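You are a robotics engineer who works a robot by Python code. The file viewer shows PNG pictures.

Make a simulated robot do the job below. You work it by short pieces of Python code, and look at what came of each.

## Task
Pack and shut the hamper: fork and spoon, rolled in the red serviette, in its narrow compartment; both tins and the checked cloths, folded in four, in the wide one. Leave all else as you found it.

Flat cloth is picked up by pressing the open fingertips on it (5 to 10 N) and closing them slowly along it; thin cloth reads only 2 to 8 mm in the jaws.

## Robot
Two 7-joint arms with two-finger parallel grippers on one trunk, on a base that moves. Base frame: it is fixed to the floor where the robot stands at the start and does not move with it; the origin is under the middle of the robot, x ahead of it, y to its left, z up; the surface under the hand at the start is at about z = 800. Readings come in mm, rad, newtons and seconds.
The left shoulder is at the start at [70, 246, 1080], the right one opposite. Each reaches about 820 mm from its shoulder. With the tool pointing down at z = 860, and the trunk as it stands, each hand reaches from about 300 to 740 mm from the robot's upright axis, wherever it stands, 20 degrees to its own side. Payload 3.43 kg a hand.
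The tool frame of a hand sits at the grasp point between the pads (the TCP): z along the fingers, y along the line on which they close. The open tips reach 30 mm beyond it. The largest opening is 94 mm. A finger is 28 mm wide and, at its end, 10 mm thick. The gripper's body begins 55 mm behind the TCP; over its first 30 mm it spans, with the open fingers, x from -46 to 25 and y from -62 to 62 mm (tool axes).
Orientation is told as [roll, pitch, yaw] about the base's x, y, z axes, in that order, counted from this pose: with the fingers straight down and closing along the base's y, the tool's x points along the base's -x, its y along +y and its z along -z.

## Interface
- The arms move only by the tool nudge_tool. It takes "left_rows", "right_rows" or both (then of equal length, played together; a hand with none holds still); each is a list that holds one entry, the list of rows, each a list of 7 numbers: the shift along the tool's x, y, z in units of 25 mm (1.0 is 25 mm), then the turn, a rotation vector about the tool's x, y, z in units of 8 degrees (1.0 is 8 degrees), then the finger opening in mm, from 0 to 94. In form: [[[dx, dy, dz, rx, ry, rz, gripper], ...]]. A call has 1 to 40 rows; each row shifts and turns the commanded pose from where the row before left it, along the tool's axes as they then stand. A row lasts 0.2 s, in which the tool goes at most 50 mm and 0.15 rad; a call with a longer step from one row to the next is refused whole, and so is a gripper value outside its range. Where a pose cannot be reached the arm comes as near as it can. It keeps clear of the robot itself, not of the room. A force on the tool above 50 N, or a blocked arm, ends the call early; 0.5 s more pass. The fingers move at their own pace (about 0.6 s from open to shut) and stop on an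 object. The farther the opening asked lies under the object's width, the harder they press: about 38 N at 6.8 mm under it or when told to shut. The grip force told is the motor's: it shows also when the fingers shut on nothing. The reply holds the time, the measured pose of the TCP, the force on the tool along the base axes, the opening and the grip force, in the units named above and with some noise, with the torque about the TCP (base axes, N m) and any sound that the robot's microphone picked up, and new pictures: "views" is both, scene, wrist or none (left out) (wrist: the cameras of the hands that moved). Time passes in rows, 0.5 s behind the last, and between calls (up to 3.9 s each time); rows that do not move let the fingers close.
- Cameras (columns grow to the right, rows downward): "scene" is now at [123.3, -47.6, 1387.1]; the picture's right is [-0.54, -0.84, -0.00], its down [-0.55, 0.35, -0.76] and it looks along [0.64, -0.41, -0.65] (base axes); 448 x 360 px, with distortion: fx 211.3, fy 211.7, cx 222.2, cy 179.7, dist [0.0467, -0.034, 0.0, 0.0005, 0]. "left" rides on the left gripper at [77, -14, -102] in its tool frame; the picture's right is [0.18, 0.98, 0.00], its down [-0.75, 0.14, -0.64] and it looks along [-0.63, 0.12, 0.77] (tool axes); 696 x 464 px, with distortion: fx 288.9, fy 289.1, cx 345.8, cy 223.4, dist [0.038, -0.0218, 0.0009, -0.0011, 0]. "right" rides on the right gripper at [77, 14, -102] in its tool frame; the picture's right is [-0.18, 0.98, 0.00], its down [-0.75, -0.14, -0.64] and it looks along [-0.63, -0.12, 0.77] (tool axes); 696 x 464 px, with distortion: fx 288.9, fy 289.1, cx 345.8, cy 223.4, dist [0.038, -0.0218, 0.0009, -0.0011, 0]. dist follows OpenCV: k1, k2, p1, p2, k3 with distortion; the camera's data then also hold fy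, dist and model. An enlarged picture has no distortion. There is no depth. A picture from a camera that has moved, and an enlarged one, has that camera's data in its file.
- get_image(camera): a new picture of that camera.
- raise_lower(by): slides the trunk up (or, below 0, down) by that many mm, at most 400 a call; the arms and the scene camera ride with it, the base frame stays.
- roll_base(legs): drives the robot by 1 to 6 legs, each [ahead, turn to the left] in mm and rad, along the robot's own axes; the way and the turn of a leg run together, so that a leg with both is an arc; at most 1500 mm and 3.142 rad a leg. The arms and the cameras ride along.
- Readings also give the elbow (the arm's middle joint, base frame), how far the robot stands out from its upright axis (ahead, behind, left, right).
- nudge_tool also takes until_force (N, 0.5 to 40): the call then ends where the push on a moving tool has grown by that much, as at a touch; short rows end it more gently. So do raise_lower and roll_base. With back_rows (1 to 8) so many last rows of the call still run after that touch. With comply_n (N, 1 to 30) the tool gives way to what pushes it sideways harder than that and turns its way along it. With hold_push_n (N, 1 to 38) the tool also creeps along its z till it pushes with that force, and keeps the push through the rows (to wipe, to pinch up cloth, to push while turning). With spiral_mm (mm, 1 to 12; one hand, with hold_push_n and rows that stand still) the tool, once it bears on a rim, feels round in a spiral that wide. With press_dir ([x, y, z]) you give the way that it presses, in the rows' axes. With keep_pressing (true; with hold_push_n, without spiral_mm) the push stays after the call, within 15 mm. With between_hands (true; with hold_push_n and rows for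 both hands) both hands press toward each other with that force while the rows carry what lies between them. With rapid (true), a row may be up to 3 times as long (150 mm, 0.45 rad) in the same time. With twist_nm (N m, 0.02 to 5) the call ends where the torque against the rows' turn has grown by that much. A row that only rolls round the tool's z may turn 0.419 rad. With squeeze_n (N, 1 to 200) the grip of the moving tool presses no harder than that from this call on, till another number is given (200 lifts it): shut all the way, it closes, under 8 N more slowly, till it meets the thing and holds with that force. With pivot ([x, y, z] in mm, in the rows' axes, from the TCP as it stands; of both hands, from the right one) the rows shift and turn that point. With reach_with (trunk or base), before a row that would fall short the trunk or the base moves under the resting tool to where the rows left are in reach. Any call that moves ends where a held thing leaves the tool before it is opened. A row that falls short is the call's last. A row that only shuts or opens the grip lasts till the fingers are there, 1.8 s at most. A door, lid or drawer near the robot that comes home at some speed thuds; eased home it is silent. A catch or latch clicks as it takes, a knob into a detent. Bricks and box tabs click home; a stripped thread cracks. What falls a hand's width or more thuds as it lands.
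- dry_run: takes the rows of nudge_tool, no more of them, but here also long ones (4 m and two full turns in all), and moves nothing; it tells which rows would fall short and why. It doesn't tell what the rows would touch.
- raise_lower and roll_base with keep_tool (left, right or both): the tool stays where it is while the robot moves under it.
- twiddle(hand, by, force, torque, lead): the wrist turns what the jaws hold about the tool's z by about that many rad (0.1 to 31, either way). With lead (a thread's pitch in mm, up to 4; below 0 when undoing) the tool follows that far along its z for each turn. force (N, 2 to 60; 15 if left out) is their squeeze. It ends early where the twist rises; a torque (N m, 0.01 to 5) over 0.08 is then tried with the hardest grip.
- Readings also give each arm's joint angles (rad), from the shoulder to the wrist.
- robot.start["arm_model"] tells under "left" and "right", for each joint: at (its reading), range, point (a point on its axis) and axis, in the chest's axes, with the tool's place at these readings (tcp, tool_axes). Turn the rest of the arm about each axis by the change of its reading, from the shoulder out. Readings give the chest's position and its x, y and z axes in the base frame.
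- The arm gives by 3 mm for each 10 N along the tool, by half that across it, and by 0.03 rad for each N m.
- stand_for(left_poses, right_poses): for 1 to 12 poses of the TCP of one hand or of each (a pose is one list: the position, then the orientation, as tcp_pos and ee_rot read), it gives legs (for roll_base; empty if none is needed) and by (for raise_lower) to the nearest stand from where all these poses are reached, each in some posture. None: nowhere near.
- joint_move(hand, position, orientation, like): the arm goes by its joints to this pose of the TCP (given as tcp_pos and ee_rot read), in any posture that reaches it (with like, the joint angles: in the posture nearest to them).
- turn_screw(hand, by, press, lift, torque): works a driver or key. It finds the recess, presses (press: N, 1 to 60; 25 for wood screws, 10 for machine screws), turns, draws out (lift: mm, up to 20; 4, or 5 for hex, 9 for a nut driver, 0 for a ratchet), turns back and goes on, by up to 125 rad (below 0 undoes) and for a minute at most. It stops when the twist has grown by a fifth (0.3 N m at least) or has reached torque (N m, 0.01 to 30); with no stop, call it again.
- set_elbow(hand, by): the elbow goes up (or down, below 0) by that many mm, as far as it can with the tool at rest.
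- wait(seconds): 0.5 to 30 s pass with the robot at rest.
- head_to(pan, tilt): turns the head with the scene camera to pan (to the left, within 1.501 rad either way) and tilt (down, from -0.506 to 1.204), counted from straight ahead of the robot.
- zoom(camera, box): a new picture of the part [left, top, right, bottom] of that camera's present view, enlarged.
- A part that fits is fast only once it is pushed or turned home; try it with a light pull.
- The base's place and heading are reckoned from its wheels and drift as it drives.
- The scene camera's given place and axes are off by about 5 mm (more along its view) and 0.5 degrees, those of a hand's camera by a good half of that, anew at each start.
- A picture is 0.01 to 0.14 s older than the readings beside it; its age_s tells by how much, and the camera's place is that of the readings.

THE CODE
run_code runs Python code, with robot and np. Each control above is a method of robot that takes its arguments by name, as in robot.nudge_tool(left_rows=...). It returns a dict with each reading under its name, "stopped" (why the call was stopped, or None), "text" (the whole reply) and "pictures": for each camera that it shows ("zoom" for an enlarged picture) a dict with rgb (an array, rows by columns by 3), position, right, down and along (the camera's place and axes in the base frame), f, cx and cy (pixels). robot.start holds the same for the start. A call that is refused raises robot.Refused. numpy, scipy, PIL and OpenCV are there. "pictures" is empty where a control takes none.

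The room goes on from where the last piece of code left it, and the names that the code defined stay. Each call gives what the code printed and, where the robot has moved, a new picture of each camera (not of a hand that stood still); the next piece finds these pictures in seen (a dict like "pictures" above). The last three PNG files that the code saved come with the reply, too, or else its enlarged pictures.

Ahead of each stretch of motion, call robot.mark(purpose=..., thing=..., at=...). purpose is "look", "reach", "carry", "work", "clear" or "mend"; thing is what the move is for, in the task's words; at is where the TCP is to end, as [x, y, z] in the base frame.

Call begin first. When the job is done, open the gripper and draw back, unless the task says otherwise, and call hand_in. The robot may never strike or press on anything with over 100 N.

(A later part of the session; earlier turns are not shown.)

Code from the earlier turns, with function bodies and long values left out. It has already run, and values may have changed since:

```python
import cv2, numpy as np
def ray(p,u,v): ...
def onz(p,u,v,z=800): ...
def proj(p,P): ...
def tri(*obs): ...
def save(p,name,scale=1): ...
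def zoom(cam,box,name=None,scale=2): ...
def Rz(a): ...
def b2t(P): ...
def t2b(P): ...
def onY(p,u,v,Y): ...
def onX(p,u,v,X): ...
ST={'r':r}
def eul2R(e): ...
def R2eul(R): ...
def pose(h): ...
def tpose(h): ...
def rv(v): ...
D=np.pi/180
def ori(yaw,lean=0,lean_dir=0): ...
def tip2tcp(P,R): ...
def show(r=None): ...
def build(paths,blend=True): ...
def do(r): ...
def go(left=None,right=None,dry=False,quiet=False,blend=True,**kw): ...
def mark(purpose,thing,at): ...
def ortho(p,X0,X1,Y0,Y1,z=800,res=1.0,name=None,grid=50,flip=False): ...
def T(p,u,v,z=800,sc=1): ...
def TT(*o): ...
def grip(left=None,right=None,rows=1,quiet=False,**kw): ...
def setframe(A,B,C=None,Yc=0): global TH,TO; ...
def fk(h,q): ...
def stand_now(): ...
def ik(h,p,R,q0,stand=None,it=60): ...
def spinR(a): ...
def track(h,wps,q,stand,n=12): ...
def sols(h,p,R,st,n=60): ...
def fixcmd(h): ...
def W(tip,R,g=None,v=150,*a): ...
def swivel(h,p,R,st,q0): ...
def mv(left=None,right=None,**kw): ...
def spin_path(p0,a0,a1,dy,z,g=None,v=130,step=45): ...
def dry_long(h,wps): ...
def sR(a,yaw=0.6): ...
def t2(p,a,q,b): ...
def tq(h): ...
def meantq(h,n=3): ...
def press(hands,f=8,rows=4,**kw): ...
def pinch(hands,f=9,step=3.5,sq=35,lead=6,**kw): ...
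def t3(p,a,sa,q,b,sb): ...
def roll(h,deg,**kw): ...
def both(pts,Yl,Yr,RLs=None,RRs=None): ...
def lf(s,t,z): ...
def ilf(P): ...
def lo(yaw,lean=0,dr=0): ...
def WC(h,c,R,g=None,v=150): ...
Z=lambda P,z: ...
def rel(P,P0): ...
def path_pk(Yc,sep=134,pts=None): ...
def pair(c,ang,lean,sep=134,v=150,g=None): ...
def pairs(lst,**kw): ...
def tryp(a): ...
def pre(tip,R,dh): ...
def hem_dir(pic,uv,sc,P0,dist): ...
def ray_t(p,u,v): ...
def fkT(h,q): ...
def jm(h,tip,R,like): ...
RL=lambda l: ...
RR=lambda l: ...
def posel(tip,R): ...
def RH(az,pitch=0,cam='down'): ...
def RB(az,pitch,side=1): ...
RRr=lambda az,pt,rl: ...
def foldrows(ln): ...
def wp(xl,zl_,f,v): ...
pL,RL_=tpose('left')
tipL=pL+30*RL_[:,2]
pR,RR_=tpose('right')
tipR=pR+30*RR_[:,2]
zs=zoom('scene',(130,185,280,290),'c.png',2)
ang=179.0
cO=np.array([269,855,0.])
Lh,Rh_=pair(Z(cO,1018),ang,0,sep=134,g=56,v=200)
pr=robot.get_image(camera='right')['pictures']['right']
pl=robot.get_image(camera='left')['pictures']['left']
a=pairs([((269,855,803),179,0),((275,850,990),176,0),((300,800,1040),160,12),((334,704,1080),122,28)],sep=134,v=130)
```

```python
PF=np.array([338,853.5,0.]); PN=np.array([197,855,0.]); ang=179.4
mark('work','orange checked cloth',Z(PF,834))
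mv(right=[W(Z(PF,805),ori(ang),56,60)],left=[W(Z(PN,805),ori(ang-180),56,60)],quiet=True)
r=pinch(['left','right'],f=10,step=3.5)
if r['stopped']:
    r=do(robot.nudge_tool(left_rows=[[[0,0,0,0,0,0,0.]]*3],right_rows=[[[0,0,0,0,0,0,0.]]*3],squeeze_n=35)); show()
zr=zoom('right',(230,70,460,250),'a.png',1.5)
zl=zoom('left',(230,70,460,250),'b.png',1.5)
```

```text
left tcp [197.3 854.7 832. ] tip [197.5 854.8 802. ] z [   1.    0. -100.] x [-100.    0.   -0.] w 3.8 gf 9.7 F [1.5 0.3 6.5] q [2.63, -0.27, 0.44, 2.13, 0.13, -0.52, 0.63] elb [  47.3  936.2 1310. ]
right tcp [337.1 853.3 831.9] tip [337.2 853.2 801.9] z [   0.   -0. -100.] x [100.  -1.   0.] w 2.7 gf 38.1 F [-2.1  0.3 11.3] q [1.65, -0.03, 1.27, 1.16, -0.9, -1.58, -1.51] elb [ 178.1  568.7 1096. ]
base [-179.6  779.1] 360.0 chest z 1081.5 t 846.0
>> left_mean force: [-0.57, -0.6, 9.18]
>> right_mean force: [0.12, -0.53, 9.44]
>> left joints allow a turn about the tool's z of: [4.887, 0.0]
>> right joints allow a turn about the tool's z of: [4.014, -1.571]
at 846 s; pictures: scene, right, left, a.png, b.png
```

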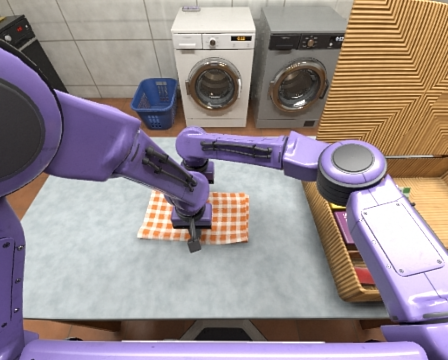

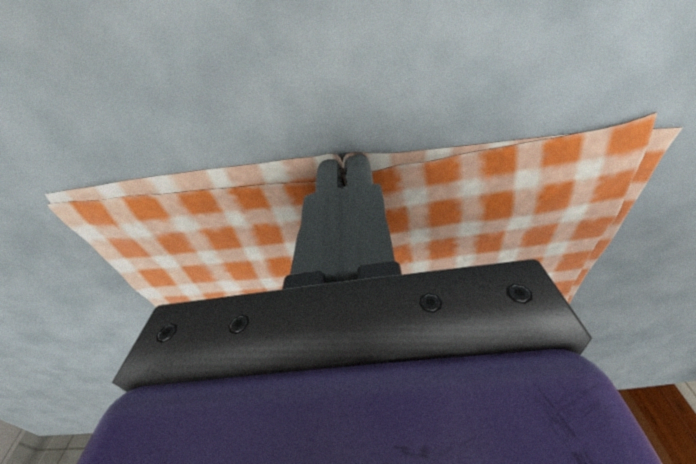

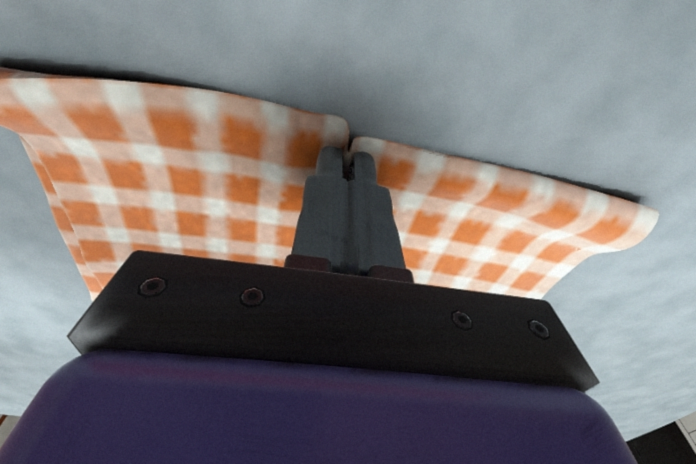

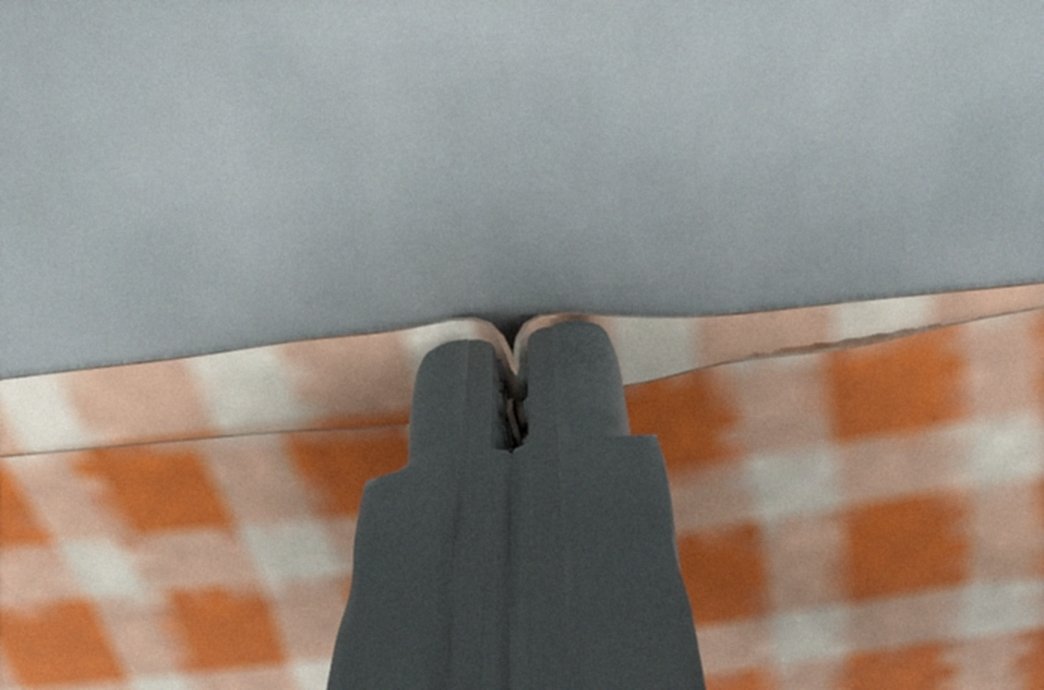

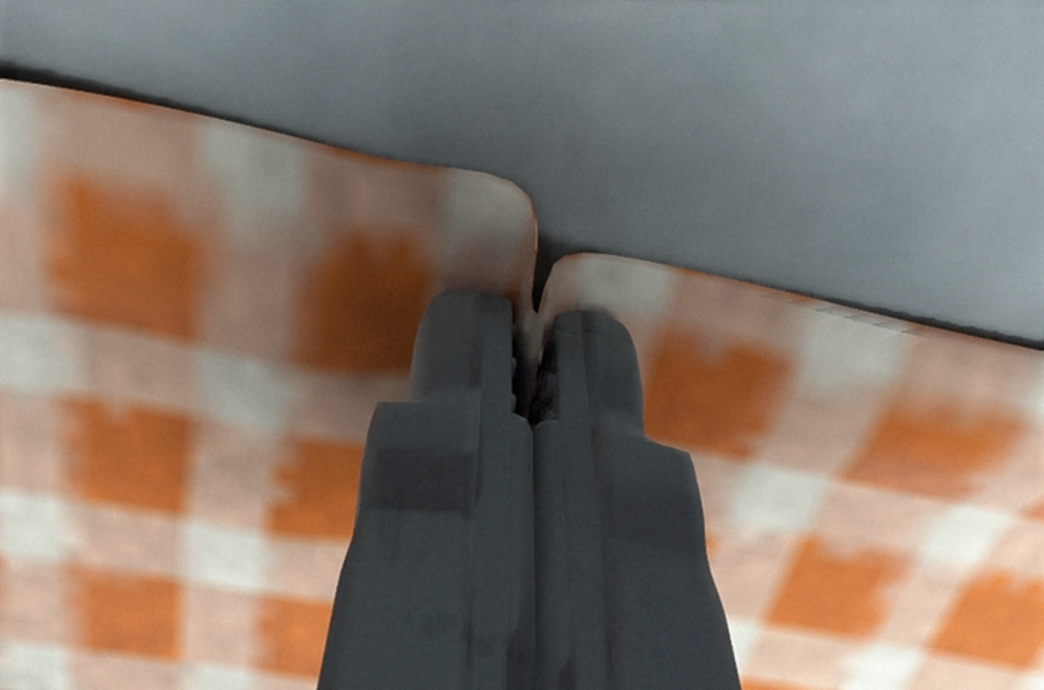

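```python
fixcmd('left'); fixcmd('right')
tR=tpose('right'); tR=tR[0]+30*tR[1][:,2]; tL=tpose('left'); tL=tL[0]+30*tL[1][:,2]
sepO=np.linalg.norm((tL-tR)[:2])+0.5; ang=np.degrees(np.arctan2(*(tL-tR)[1::-1]))%360; c=(tL+tR)/2; print(sepO,ang,c)
mark('work','orange checked cloth',Z(tR,1020))
mv(**pairs([(Z(c,815),ang,0),(Z(c,900),ang,0),(Z(c+np.array([4,-3,0]),990),ang-2,0)],sep=sepO,v=90))
zr=zoom('right',(200,0,520,290),'a.png',1.5)
zl=zoom('left',(200,0,520,290),'b.png',1.5)
```

```text
140.215373198559 179.36590407322936 [267.3 854.  802. ]
left tcp [ 203.2  854.3 1018.3] tip [203.  854.3 988.3] z [  -0.    0. -100.] x [-100.    5.    0.] w 3.4 gf 9.7 F [ 0.3  0.1 -0.2] q [2.92, 0.14, 0.61, 2.04, 0.05, -1.2, 1.02] elb [ -24.4 1049.3 1359. ]
right tcp [ 343.2  847.6 1017.9] tip [343.  847.6 987.9] z [  -1.   -0. -100.] x [100.  -5.  -0.] w 2.7 gf 38.3 F [-0.6  0.6 -2.1] q [1.97, -0.02, 1.38, 1.08, -0.49, -1.95, -1.39] elb [ 159.3  568.6 1188. ]
base [-179.6  779.1] 360.0 chest z 1082.1 t 849.0
>> left joints allow a turn about the tool's z of: [5.76, -1.92]
>> right joints allow a turn about the tool's z of: [3.316, -2.269]
at 850 s; pictures: scene, right, left, a.png, b.png
```

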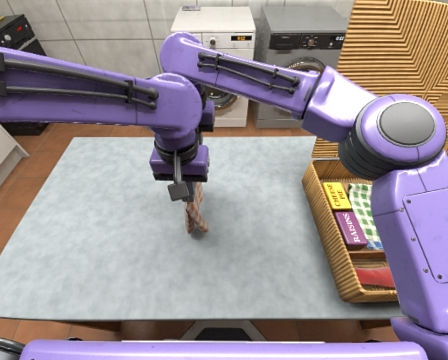

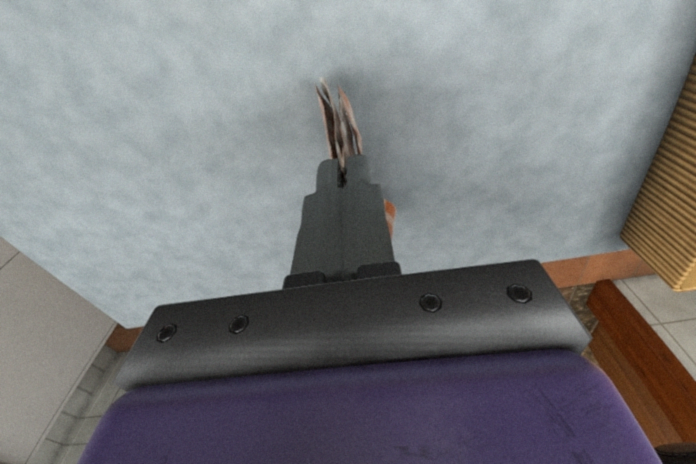

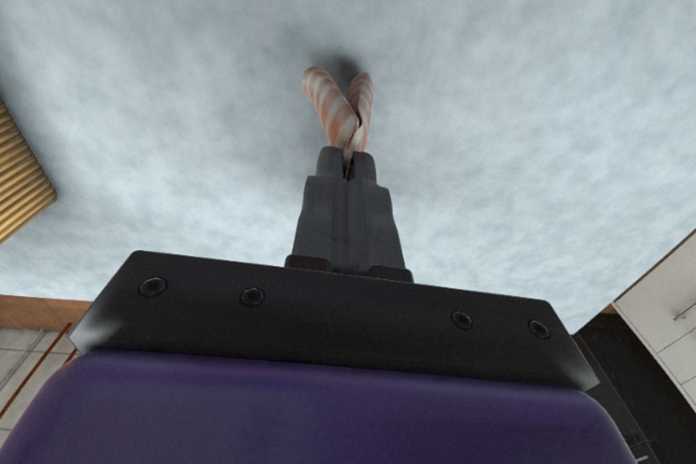

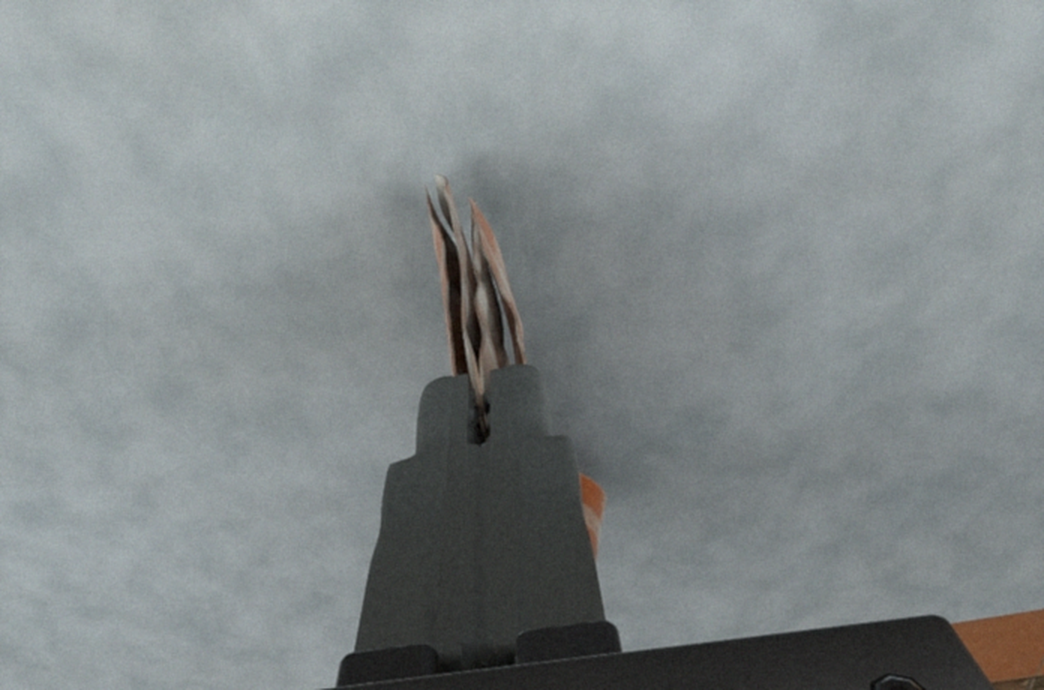

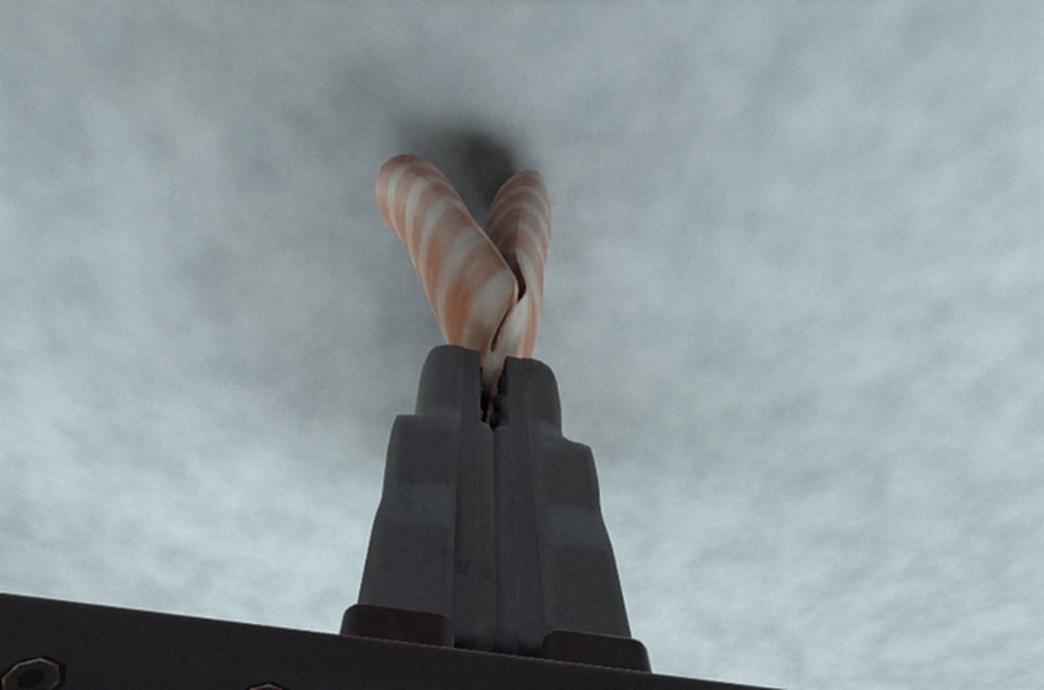

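```python
a=pairs([((305,795,1045),158,12),((355,700,1082),122,26)],sep=sepO,v=130)
mark('carry','orange checked cloth',(160,340,1108))
mv(**a,quiet=True)
r=do(robot.roll_base(legs=[[-47,0],[0,-35*D]])); ST['cmd']={}; show()
ps=r['pictures']['scene']; save(ps,'a.png',2.5)
```

```text
left tcp [ 154.1  469.8 1106.9] tip [ 167.1  469.1 1079.9] z [ 43.  -3. -90.] x [  7. 100.   1.] w 3.4 gf 9.5 F [-1.1  0.2  1.9] q [2.6, -0.06, 0.99, 1.42, -0.38, -1.67, 0.59] elb [  82.   807.6 1319. ]
right tcp [ 143.4  331.4 1106.7] tip [ 156.5  330.4 1079.7] z [ 44.  -3. -90.] x [  -7. -100.    0.] w 2.7 gf 38.3 F [0.3 2.5 0.1] q [2.21, 0.76, 1.31, 1.65, -0.79, -1.54, -0.79] elb [-265.2  283.2 1214. ]
base [-222.7  780.3] 324.3 chest z 1082.2 t 855.7
at 856 s; pictures: scene, right, left, a.png
```

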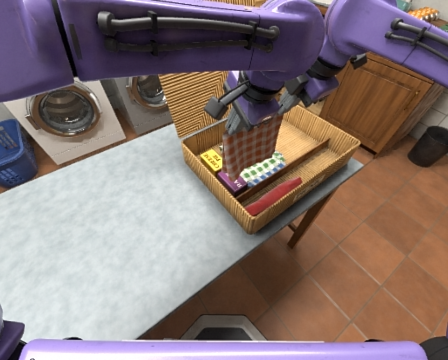

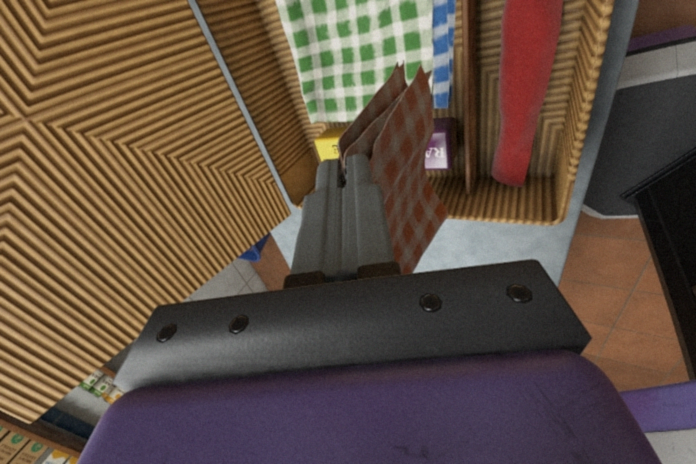

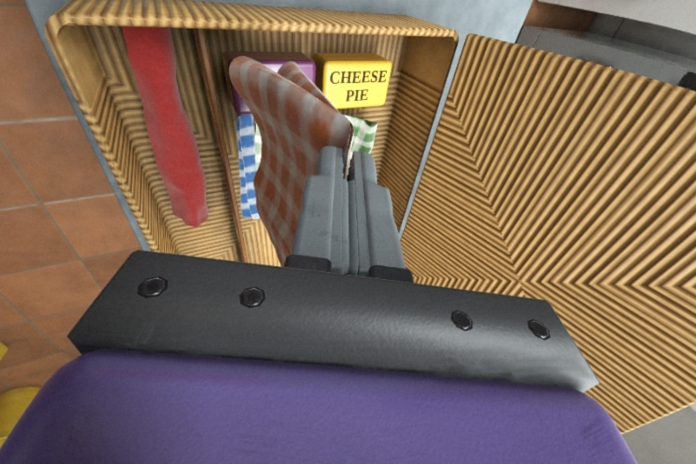

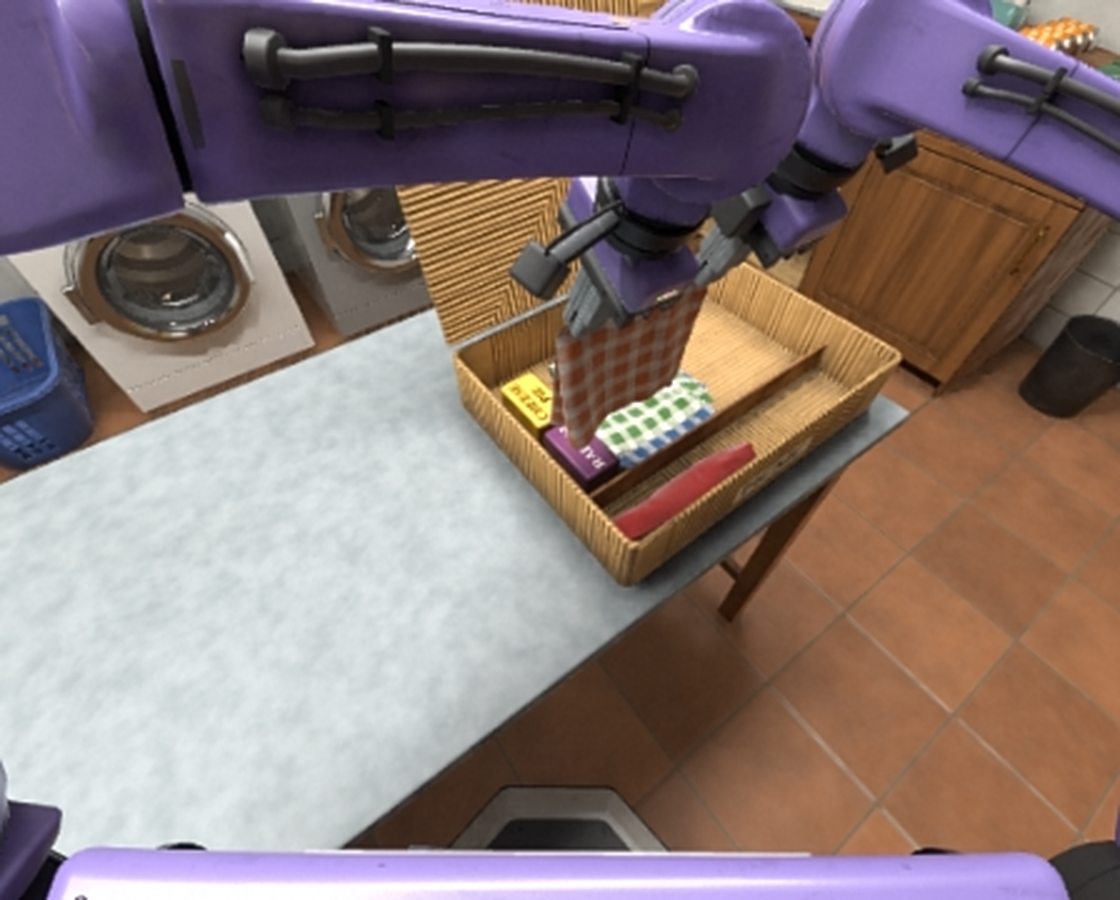

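```python
ps=robot.get_image(camera='scene')['pictures']['scene']
pl=robot.get_image(camera='left')['pictures']['left']
pr=robot.get_image(camera='right')['pictures']['right']
from PIL import Image
Image.fromarray(ps['rgb']).resize((1344,1080),Image.LANCZOS).save('s.png')
Image.fromarray(pl['rgb']).save('l.png')
Image.fromarray(pr['rgb']).save('r.png')
```

```text
at 858 s; pictures: s.png, l.png, r.png
```

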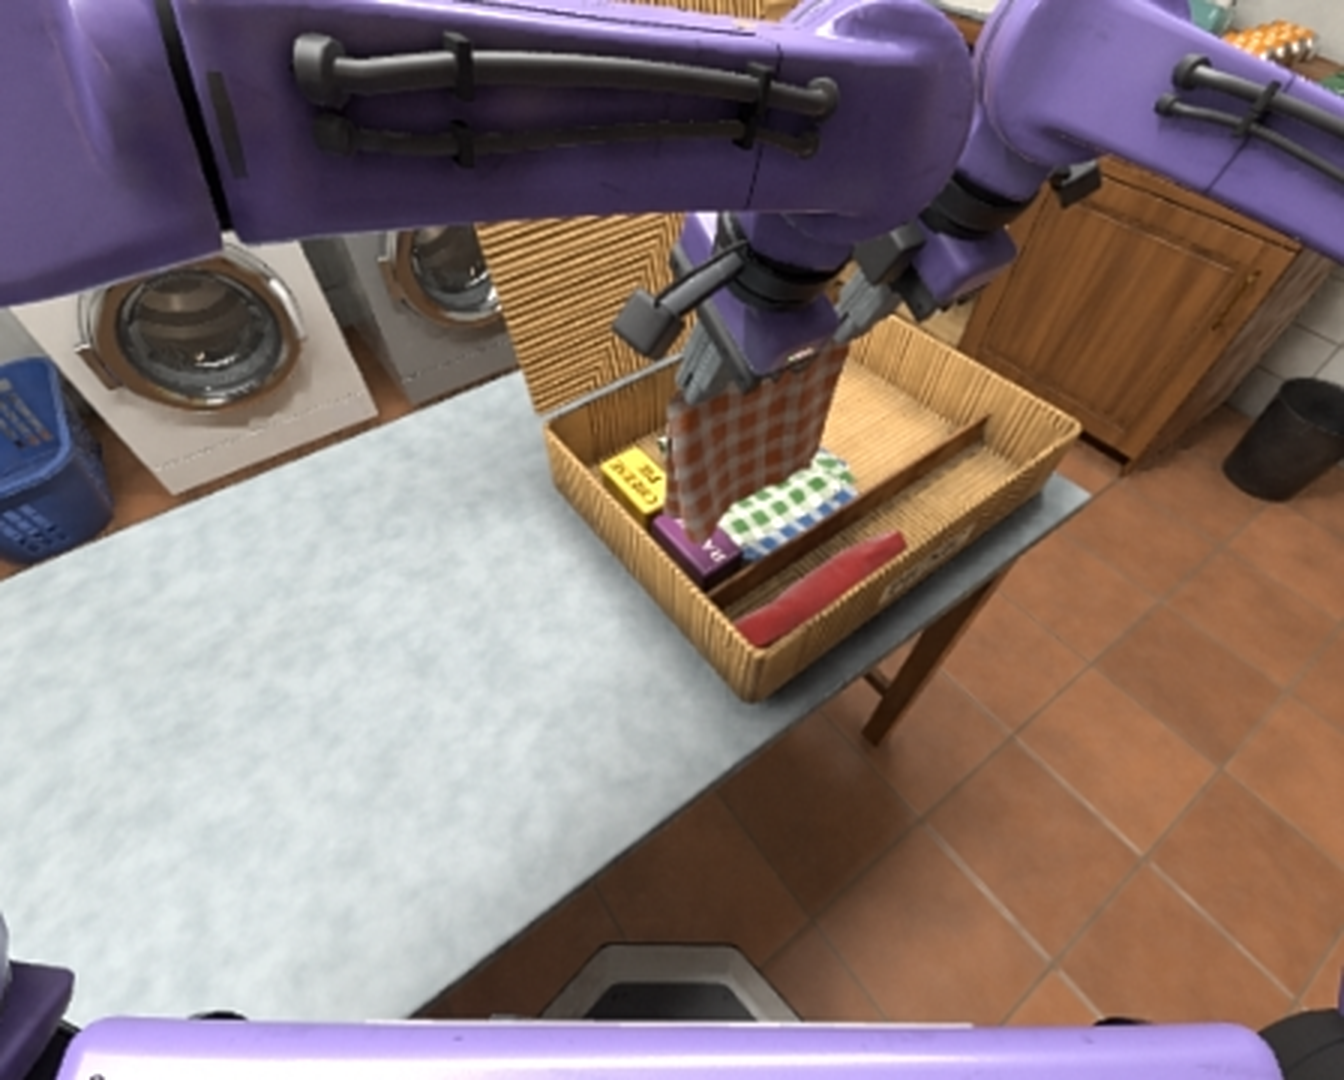

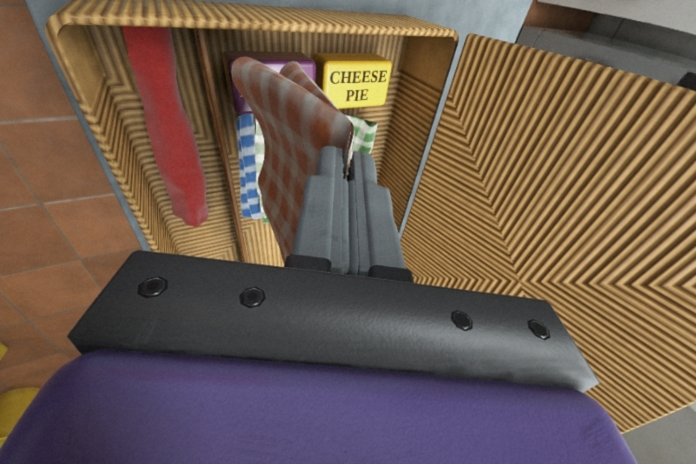

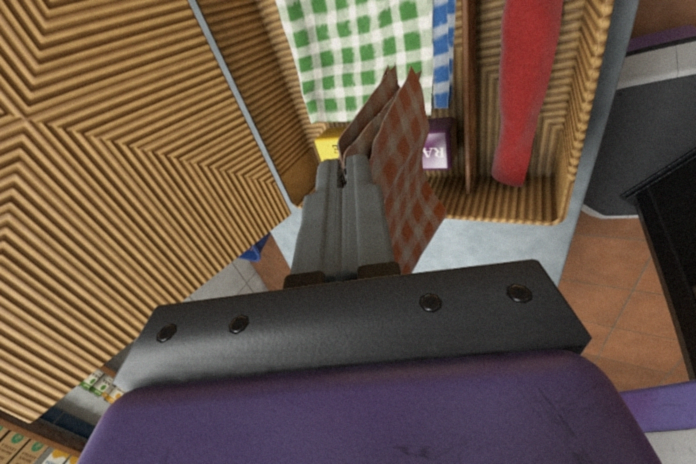

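```python
show()
print(tpose('left')[0],tpose('right')[0],sepO)
a=ortho(pl,0,450,100,560,z=860,res=0.6,name='ol.png')
b=ortho(pr,0,450,100,560,z=860,res=0.6,name='or.png')
c=ortho(ps,0,450,0,560,z=895,res=0.6,name='os.png')
```

```text
left tcp [ 154.1  469.8 1106.9] tip [ 167.1  469.1 1079.9] z [ 43.  -3. -90.] x [  7. 100.   1.] w 3.4 gf 9.5 F [-1.1  0.2  1.9] q [2.6, -0.06, 0.99, 1.42, -0.38, -1.67, 0.59] elb [  82.   807.6 1319. ]
right tcp [ 143.4  331.4 1106.7] tip [ 156.5  330.4 1079.7] z [ 44.  -3. -90.] x [  -7. -100.    0.] w 2.7 gf 38.3 F [0.3 2.5 0.1] q [2.21, 0.76, 1.31, 1.65, -0.79, -1.54, -0.79] elb [-265.2  283.2 1214. ]
base [-222.7  780.3] 324.3 chest z 1082.2 t 855.7
[ 154.1  469.8 1106.9] [ 143.4  331.4 1106.7] 140.215373198559
at 858 s; pictures: ol.png, or.png, os.png
```

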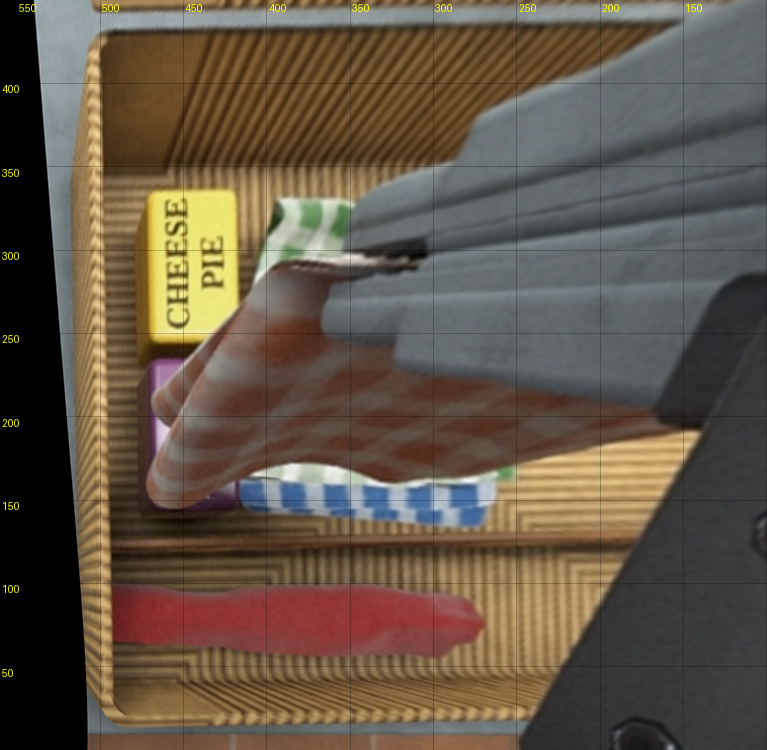

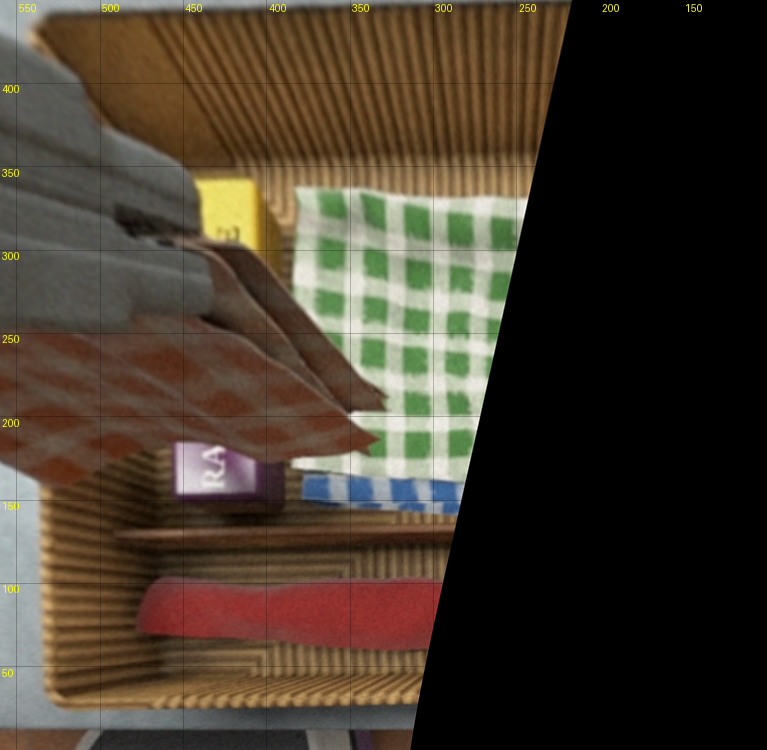

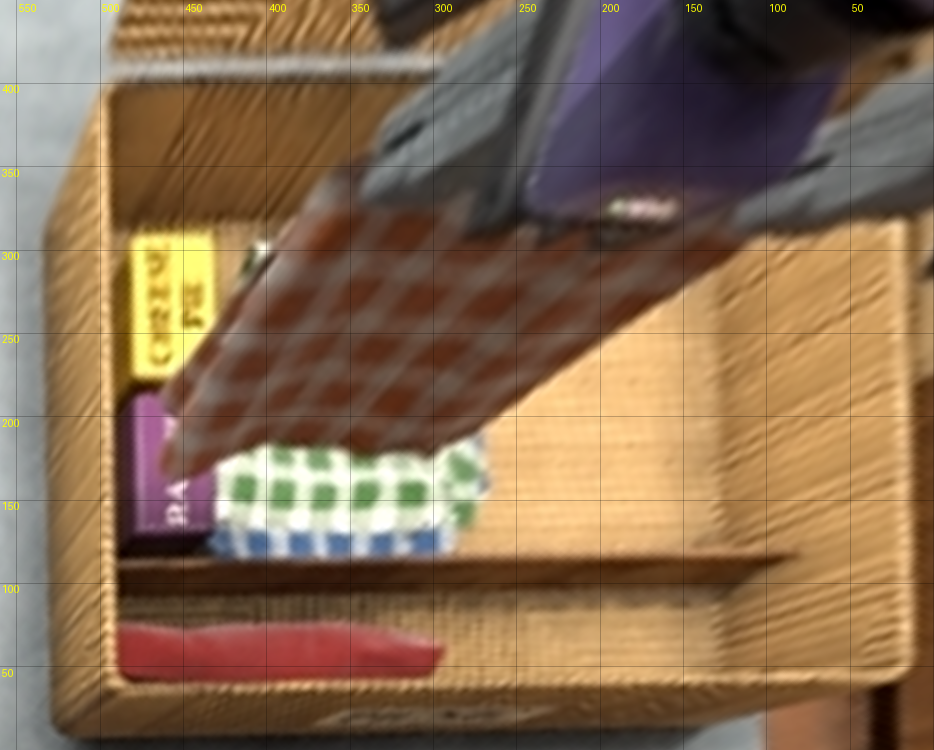

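```python
Yc=296
p1=[((135,350,1080),88,20),((110,Yc,1062),90,15),((96,Yc,1022),90,15),((97,Yc,1008),90,15)]
p2=[((140,Yc,998),90,17),((182,Yc,978),90,19),((220,Yc,947),90,21),((258,Yc,910),90,23),((296,Yc,875),90,25),((324,Yc,853),90,28)]
p3=[((346,Yc,860),90,35),((352,Yc,890),90,39),((315,Yc,960),90,35)]
for pp in (p1,p1+p2,p1+p2+p3):
    try: print(tryp(pairs(pp,sep=sepO,v=110)))
    except Exception as e: print('ERR',e)
```

```text
dry 10 rows: ['every row is in reach']

dry 22 rows: ['every row is in reach']

dry 28 rows: ['every row is in reach']

at 858 s; pictures: scene
```

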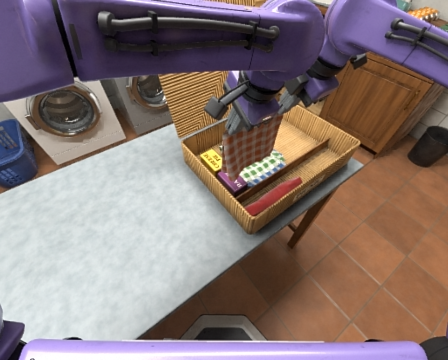

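```python
mark('carry','orange checked cloth',(324,Yc,880))
r=mv(**pairs(p1,sep=sepO,v=110))
ps=robot.get_image(camera='scene')['pictures']['scene']
zoom('scene',(170,80,370,240),'z.png',5)
pl=robot.get_image(camera='left')['pictures']['left']
pr=robot.get_image(camera='right')['pictures']['right']
```

```text
left tcp [  88.9  365.4 1036.5] tip [  96.7  365.4 1007.5] z [ 26.  -0. -97.] x [  0. 100.   0.] w 3.4 gf 9.5 F [-1.1  0.2  2. ] q [1.91, -0.34, 1.58, 0.87, -0.74, -2.2, 1.01] elb [ 103.9  691.8 1170. ]
right tcp [  88.6  225.6 1037.1] tip [  96.3  225.6 1008.1] z [ 26.   0. -97.] x [   0. -100.    0.] w 2.7 gf 37.7 F [ 0.5  2.  -1.2] q [2.1, 0.9, 1.24, 1.53, -0.73, -1.7, -1.08] elb [-291.1  263.1 1176. ]
base [-222.7  780.3] 324.3 chest z 1081.9 t 861.6
>> left joints allow a turn about the tool's z of: [4.189, -1.222]
>> right joints allow a turn about the tool's z of: [5.236, -2.094]
at 862 s; pictures: scene, right, left
```

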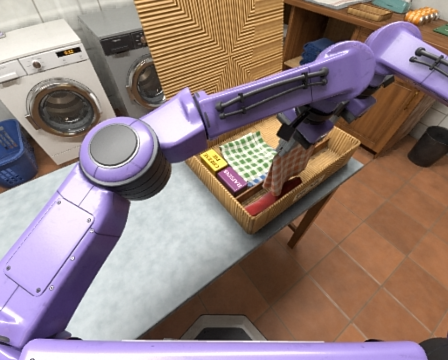

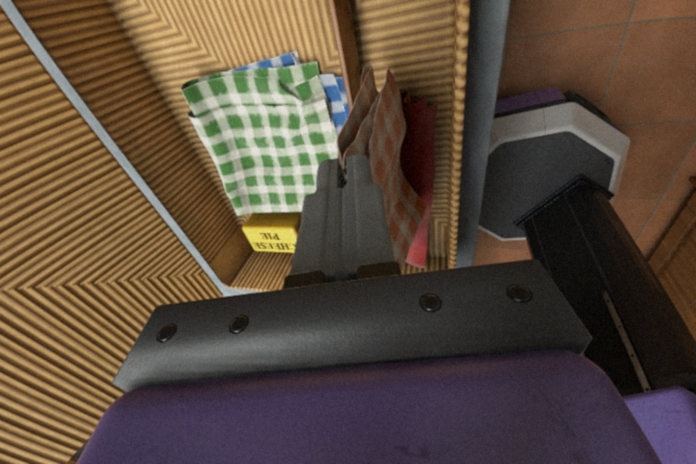

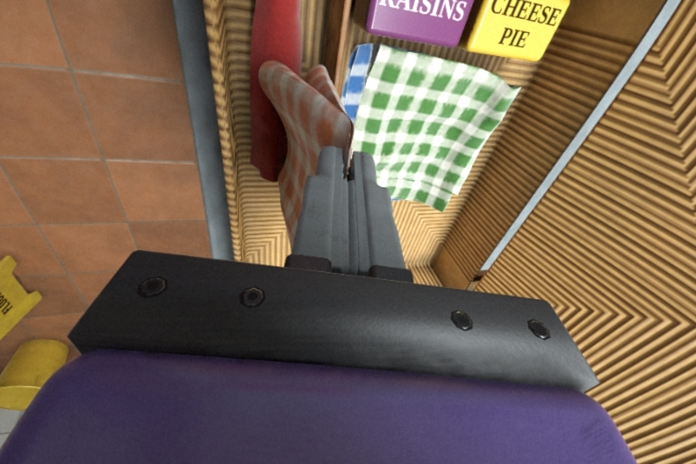

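```python
mark('carry','orange checked cloth',(311,Yc,880))
r=mv(**pairs(p2,sep=sepO,v=80))
```

```text
left tcp [309.3 366.1 879.9] tip [323.5 366.2 853.5] z [ 47.   0. -88.] x [ -0. 100.  -0.] w 3.4 gf 9.7 F [-0.9 -1.4  2.3] q [1.58, -0.32, 1.3, 0.43, -1.31, -1.65, 0.36] elb [ 121.3  685.6 1076. ]
right tcp [309.6 226.  879.5] tip [323.8 226.1 853.1] z [ 47.   0. -88.] x [   0. -100.    0.] w 2.7 gf 37.7 F [-0.3  3.2 -0.8] q [1.58, 0.16, 1.34, 0.5, -0.87, -1.17, -1.61] elb [ -89.4  353.7 1077. ]
base [-222.7  780.3] 324.3 chest z 1082.0 t 866.4
>> left joints allow a turn about the tool's z of: [3.316, -2.618]
>> right joints allow a turn about the tool's z of: [4.712, -1.396]
at 866 s; pictures: scene, right, left
```

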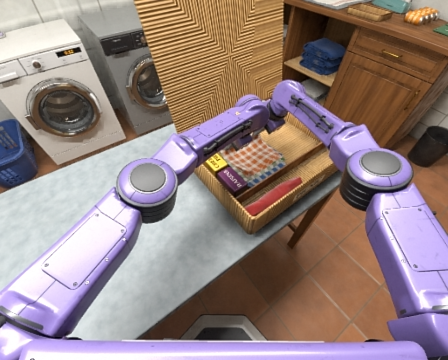

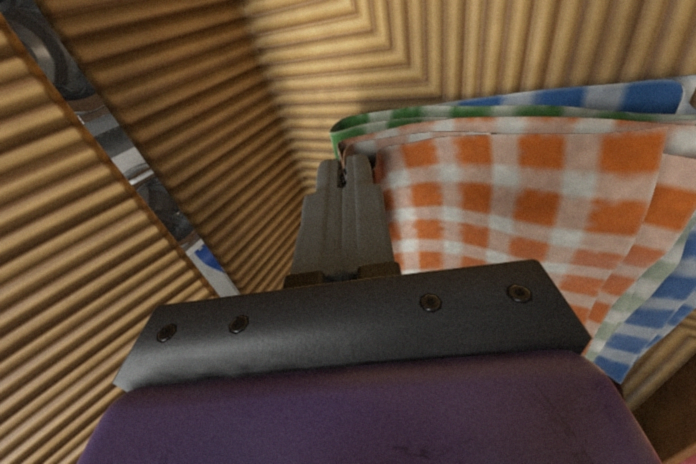

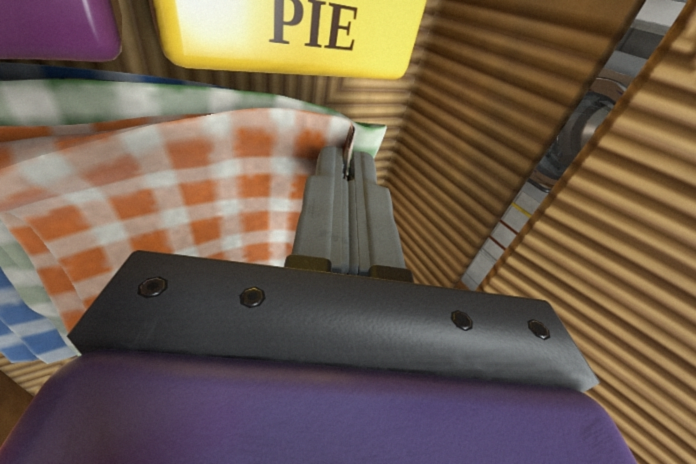

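```python
p3=[((349,Yc,857),90,36),((356,Yc,886),90,40),((315,Yc,960),90,35)]
print(tryp(pairs(p3,sep=sepO,v=80,g=26)))
mark('clear','orange checked cloth',(298,Yc,985))
grip(left=26,right=26,quiet=True)
r=mv(**pairs(p3,sep=sepO,v=80,g=26))
```

```text
dry 10 rows: ['every row is in reach']

left tcp [297.  366.1 984.3] tip [314.3 366.2 959.8] z [ 58.   0. -82.] x [ -0. 100.   0.] w 26.6 gf 0.1 F [-0.7  0.5  1.7] q [1.76, -0.26, 1.39, 0.62, -1.3, -1.86, 0.52] elb [ 132.7  696.6 1127. ]
right tcp [297.2 225.6 984.4] tip [314.5 225.5 959.9] z [ 58.  -0. -82.] x [  -0. -100.    0.] w 25.8 gf 0.1 F [ 0.6  2.6 -0.3] q [1.77, 0.38, 1.35, 0.85, -0.91, -1.14, -1.47] elb [-137.2  312.1 1130. ]
base [-222.7  780.3] 324.3 chest z 1081.9 t 869.9
>> left joints allow a turn about the tool's z of: [3.491, -2.443]
>> right joints allow a turn about the tool's z of: [4.887, -1.571]
at 870 s; pictures: scene, right, left
```

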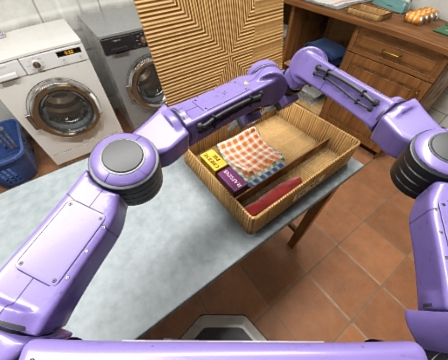

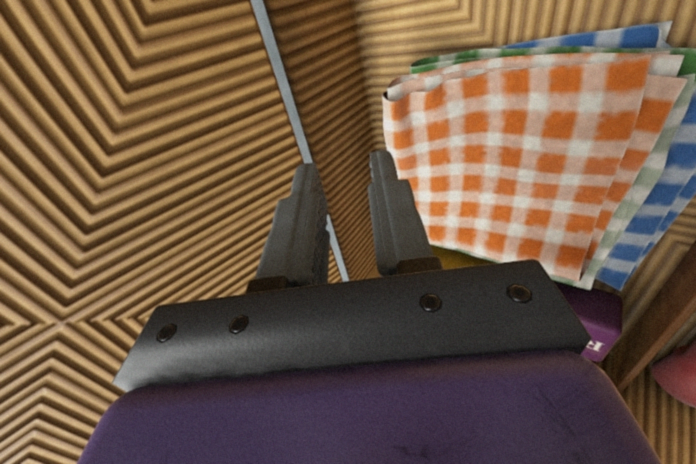

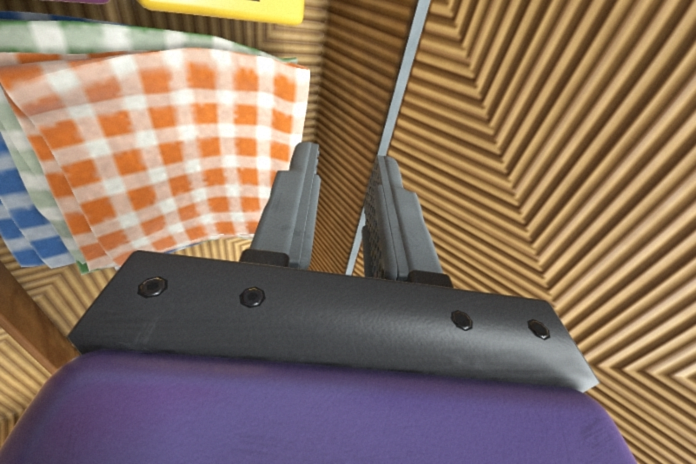

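```python
pl=seen['left'];pr=seen['right'];ps=seen['scene']
zs=zoom('scene',(200,110,300,200),'zs.png',5)
zl=zoom('left',(0,20,340,290),'zl.png',3)
zr=zoom('right',(360,10,696,300),'zr.png',3)
```

```text
at 870 s; pictures: none, as the robot has not moved
```

View /tmp/zs.png

```text
The path /tmp/zs.png does not exist. Please provide a valid path.
```

```python
import os
print(os.getcwd(), zs['rgb'].shape, zl['rgb'].shape, zr['rgb'].shape)
Image.fromarray(zs['rgb']).resize((zs['rgb'].shape[1]*2,zs['rgb'].shape[0]*2),Image.LANCZOS).save('a1.png')
Image.fromarray(zl['rgb']).resize((zl['rgb'].shape[1]*2,zl['rgb'].shape[0]*2),Image.LANCZOS).save('a2.png')
Image.fromarray(zr['rgb']).resize((zr['rgb'].shape[1]*2,zr['rgb'].shape[0]*2),Image.LANCZOS).save('a3.png')
```

```text
/workdir/runs/start0 (358, 448, 3) (460, 696, 3) (460, 696, 3)
at 870 s; pictures: a1.png, a2.png, a3.png
```

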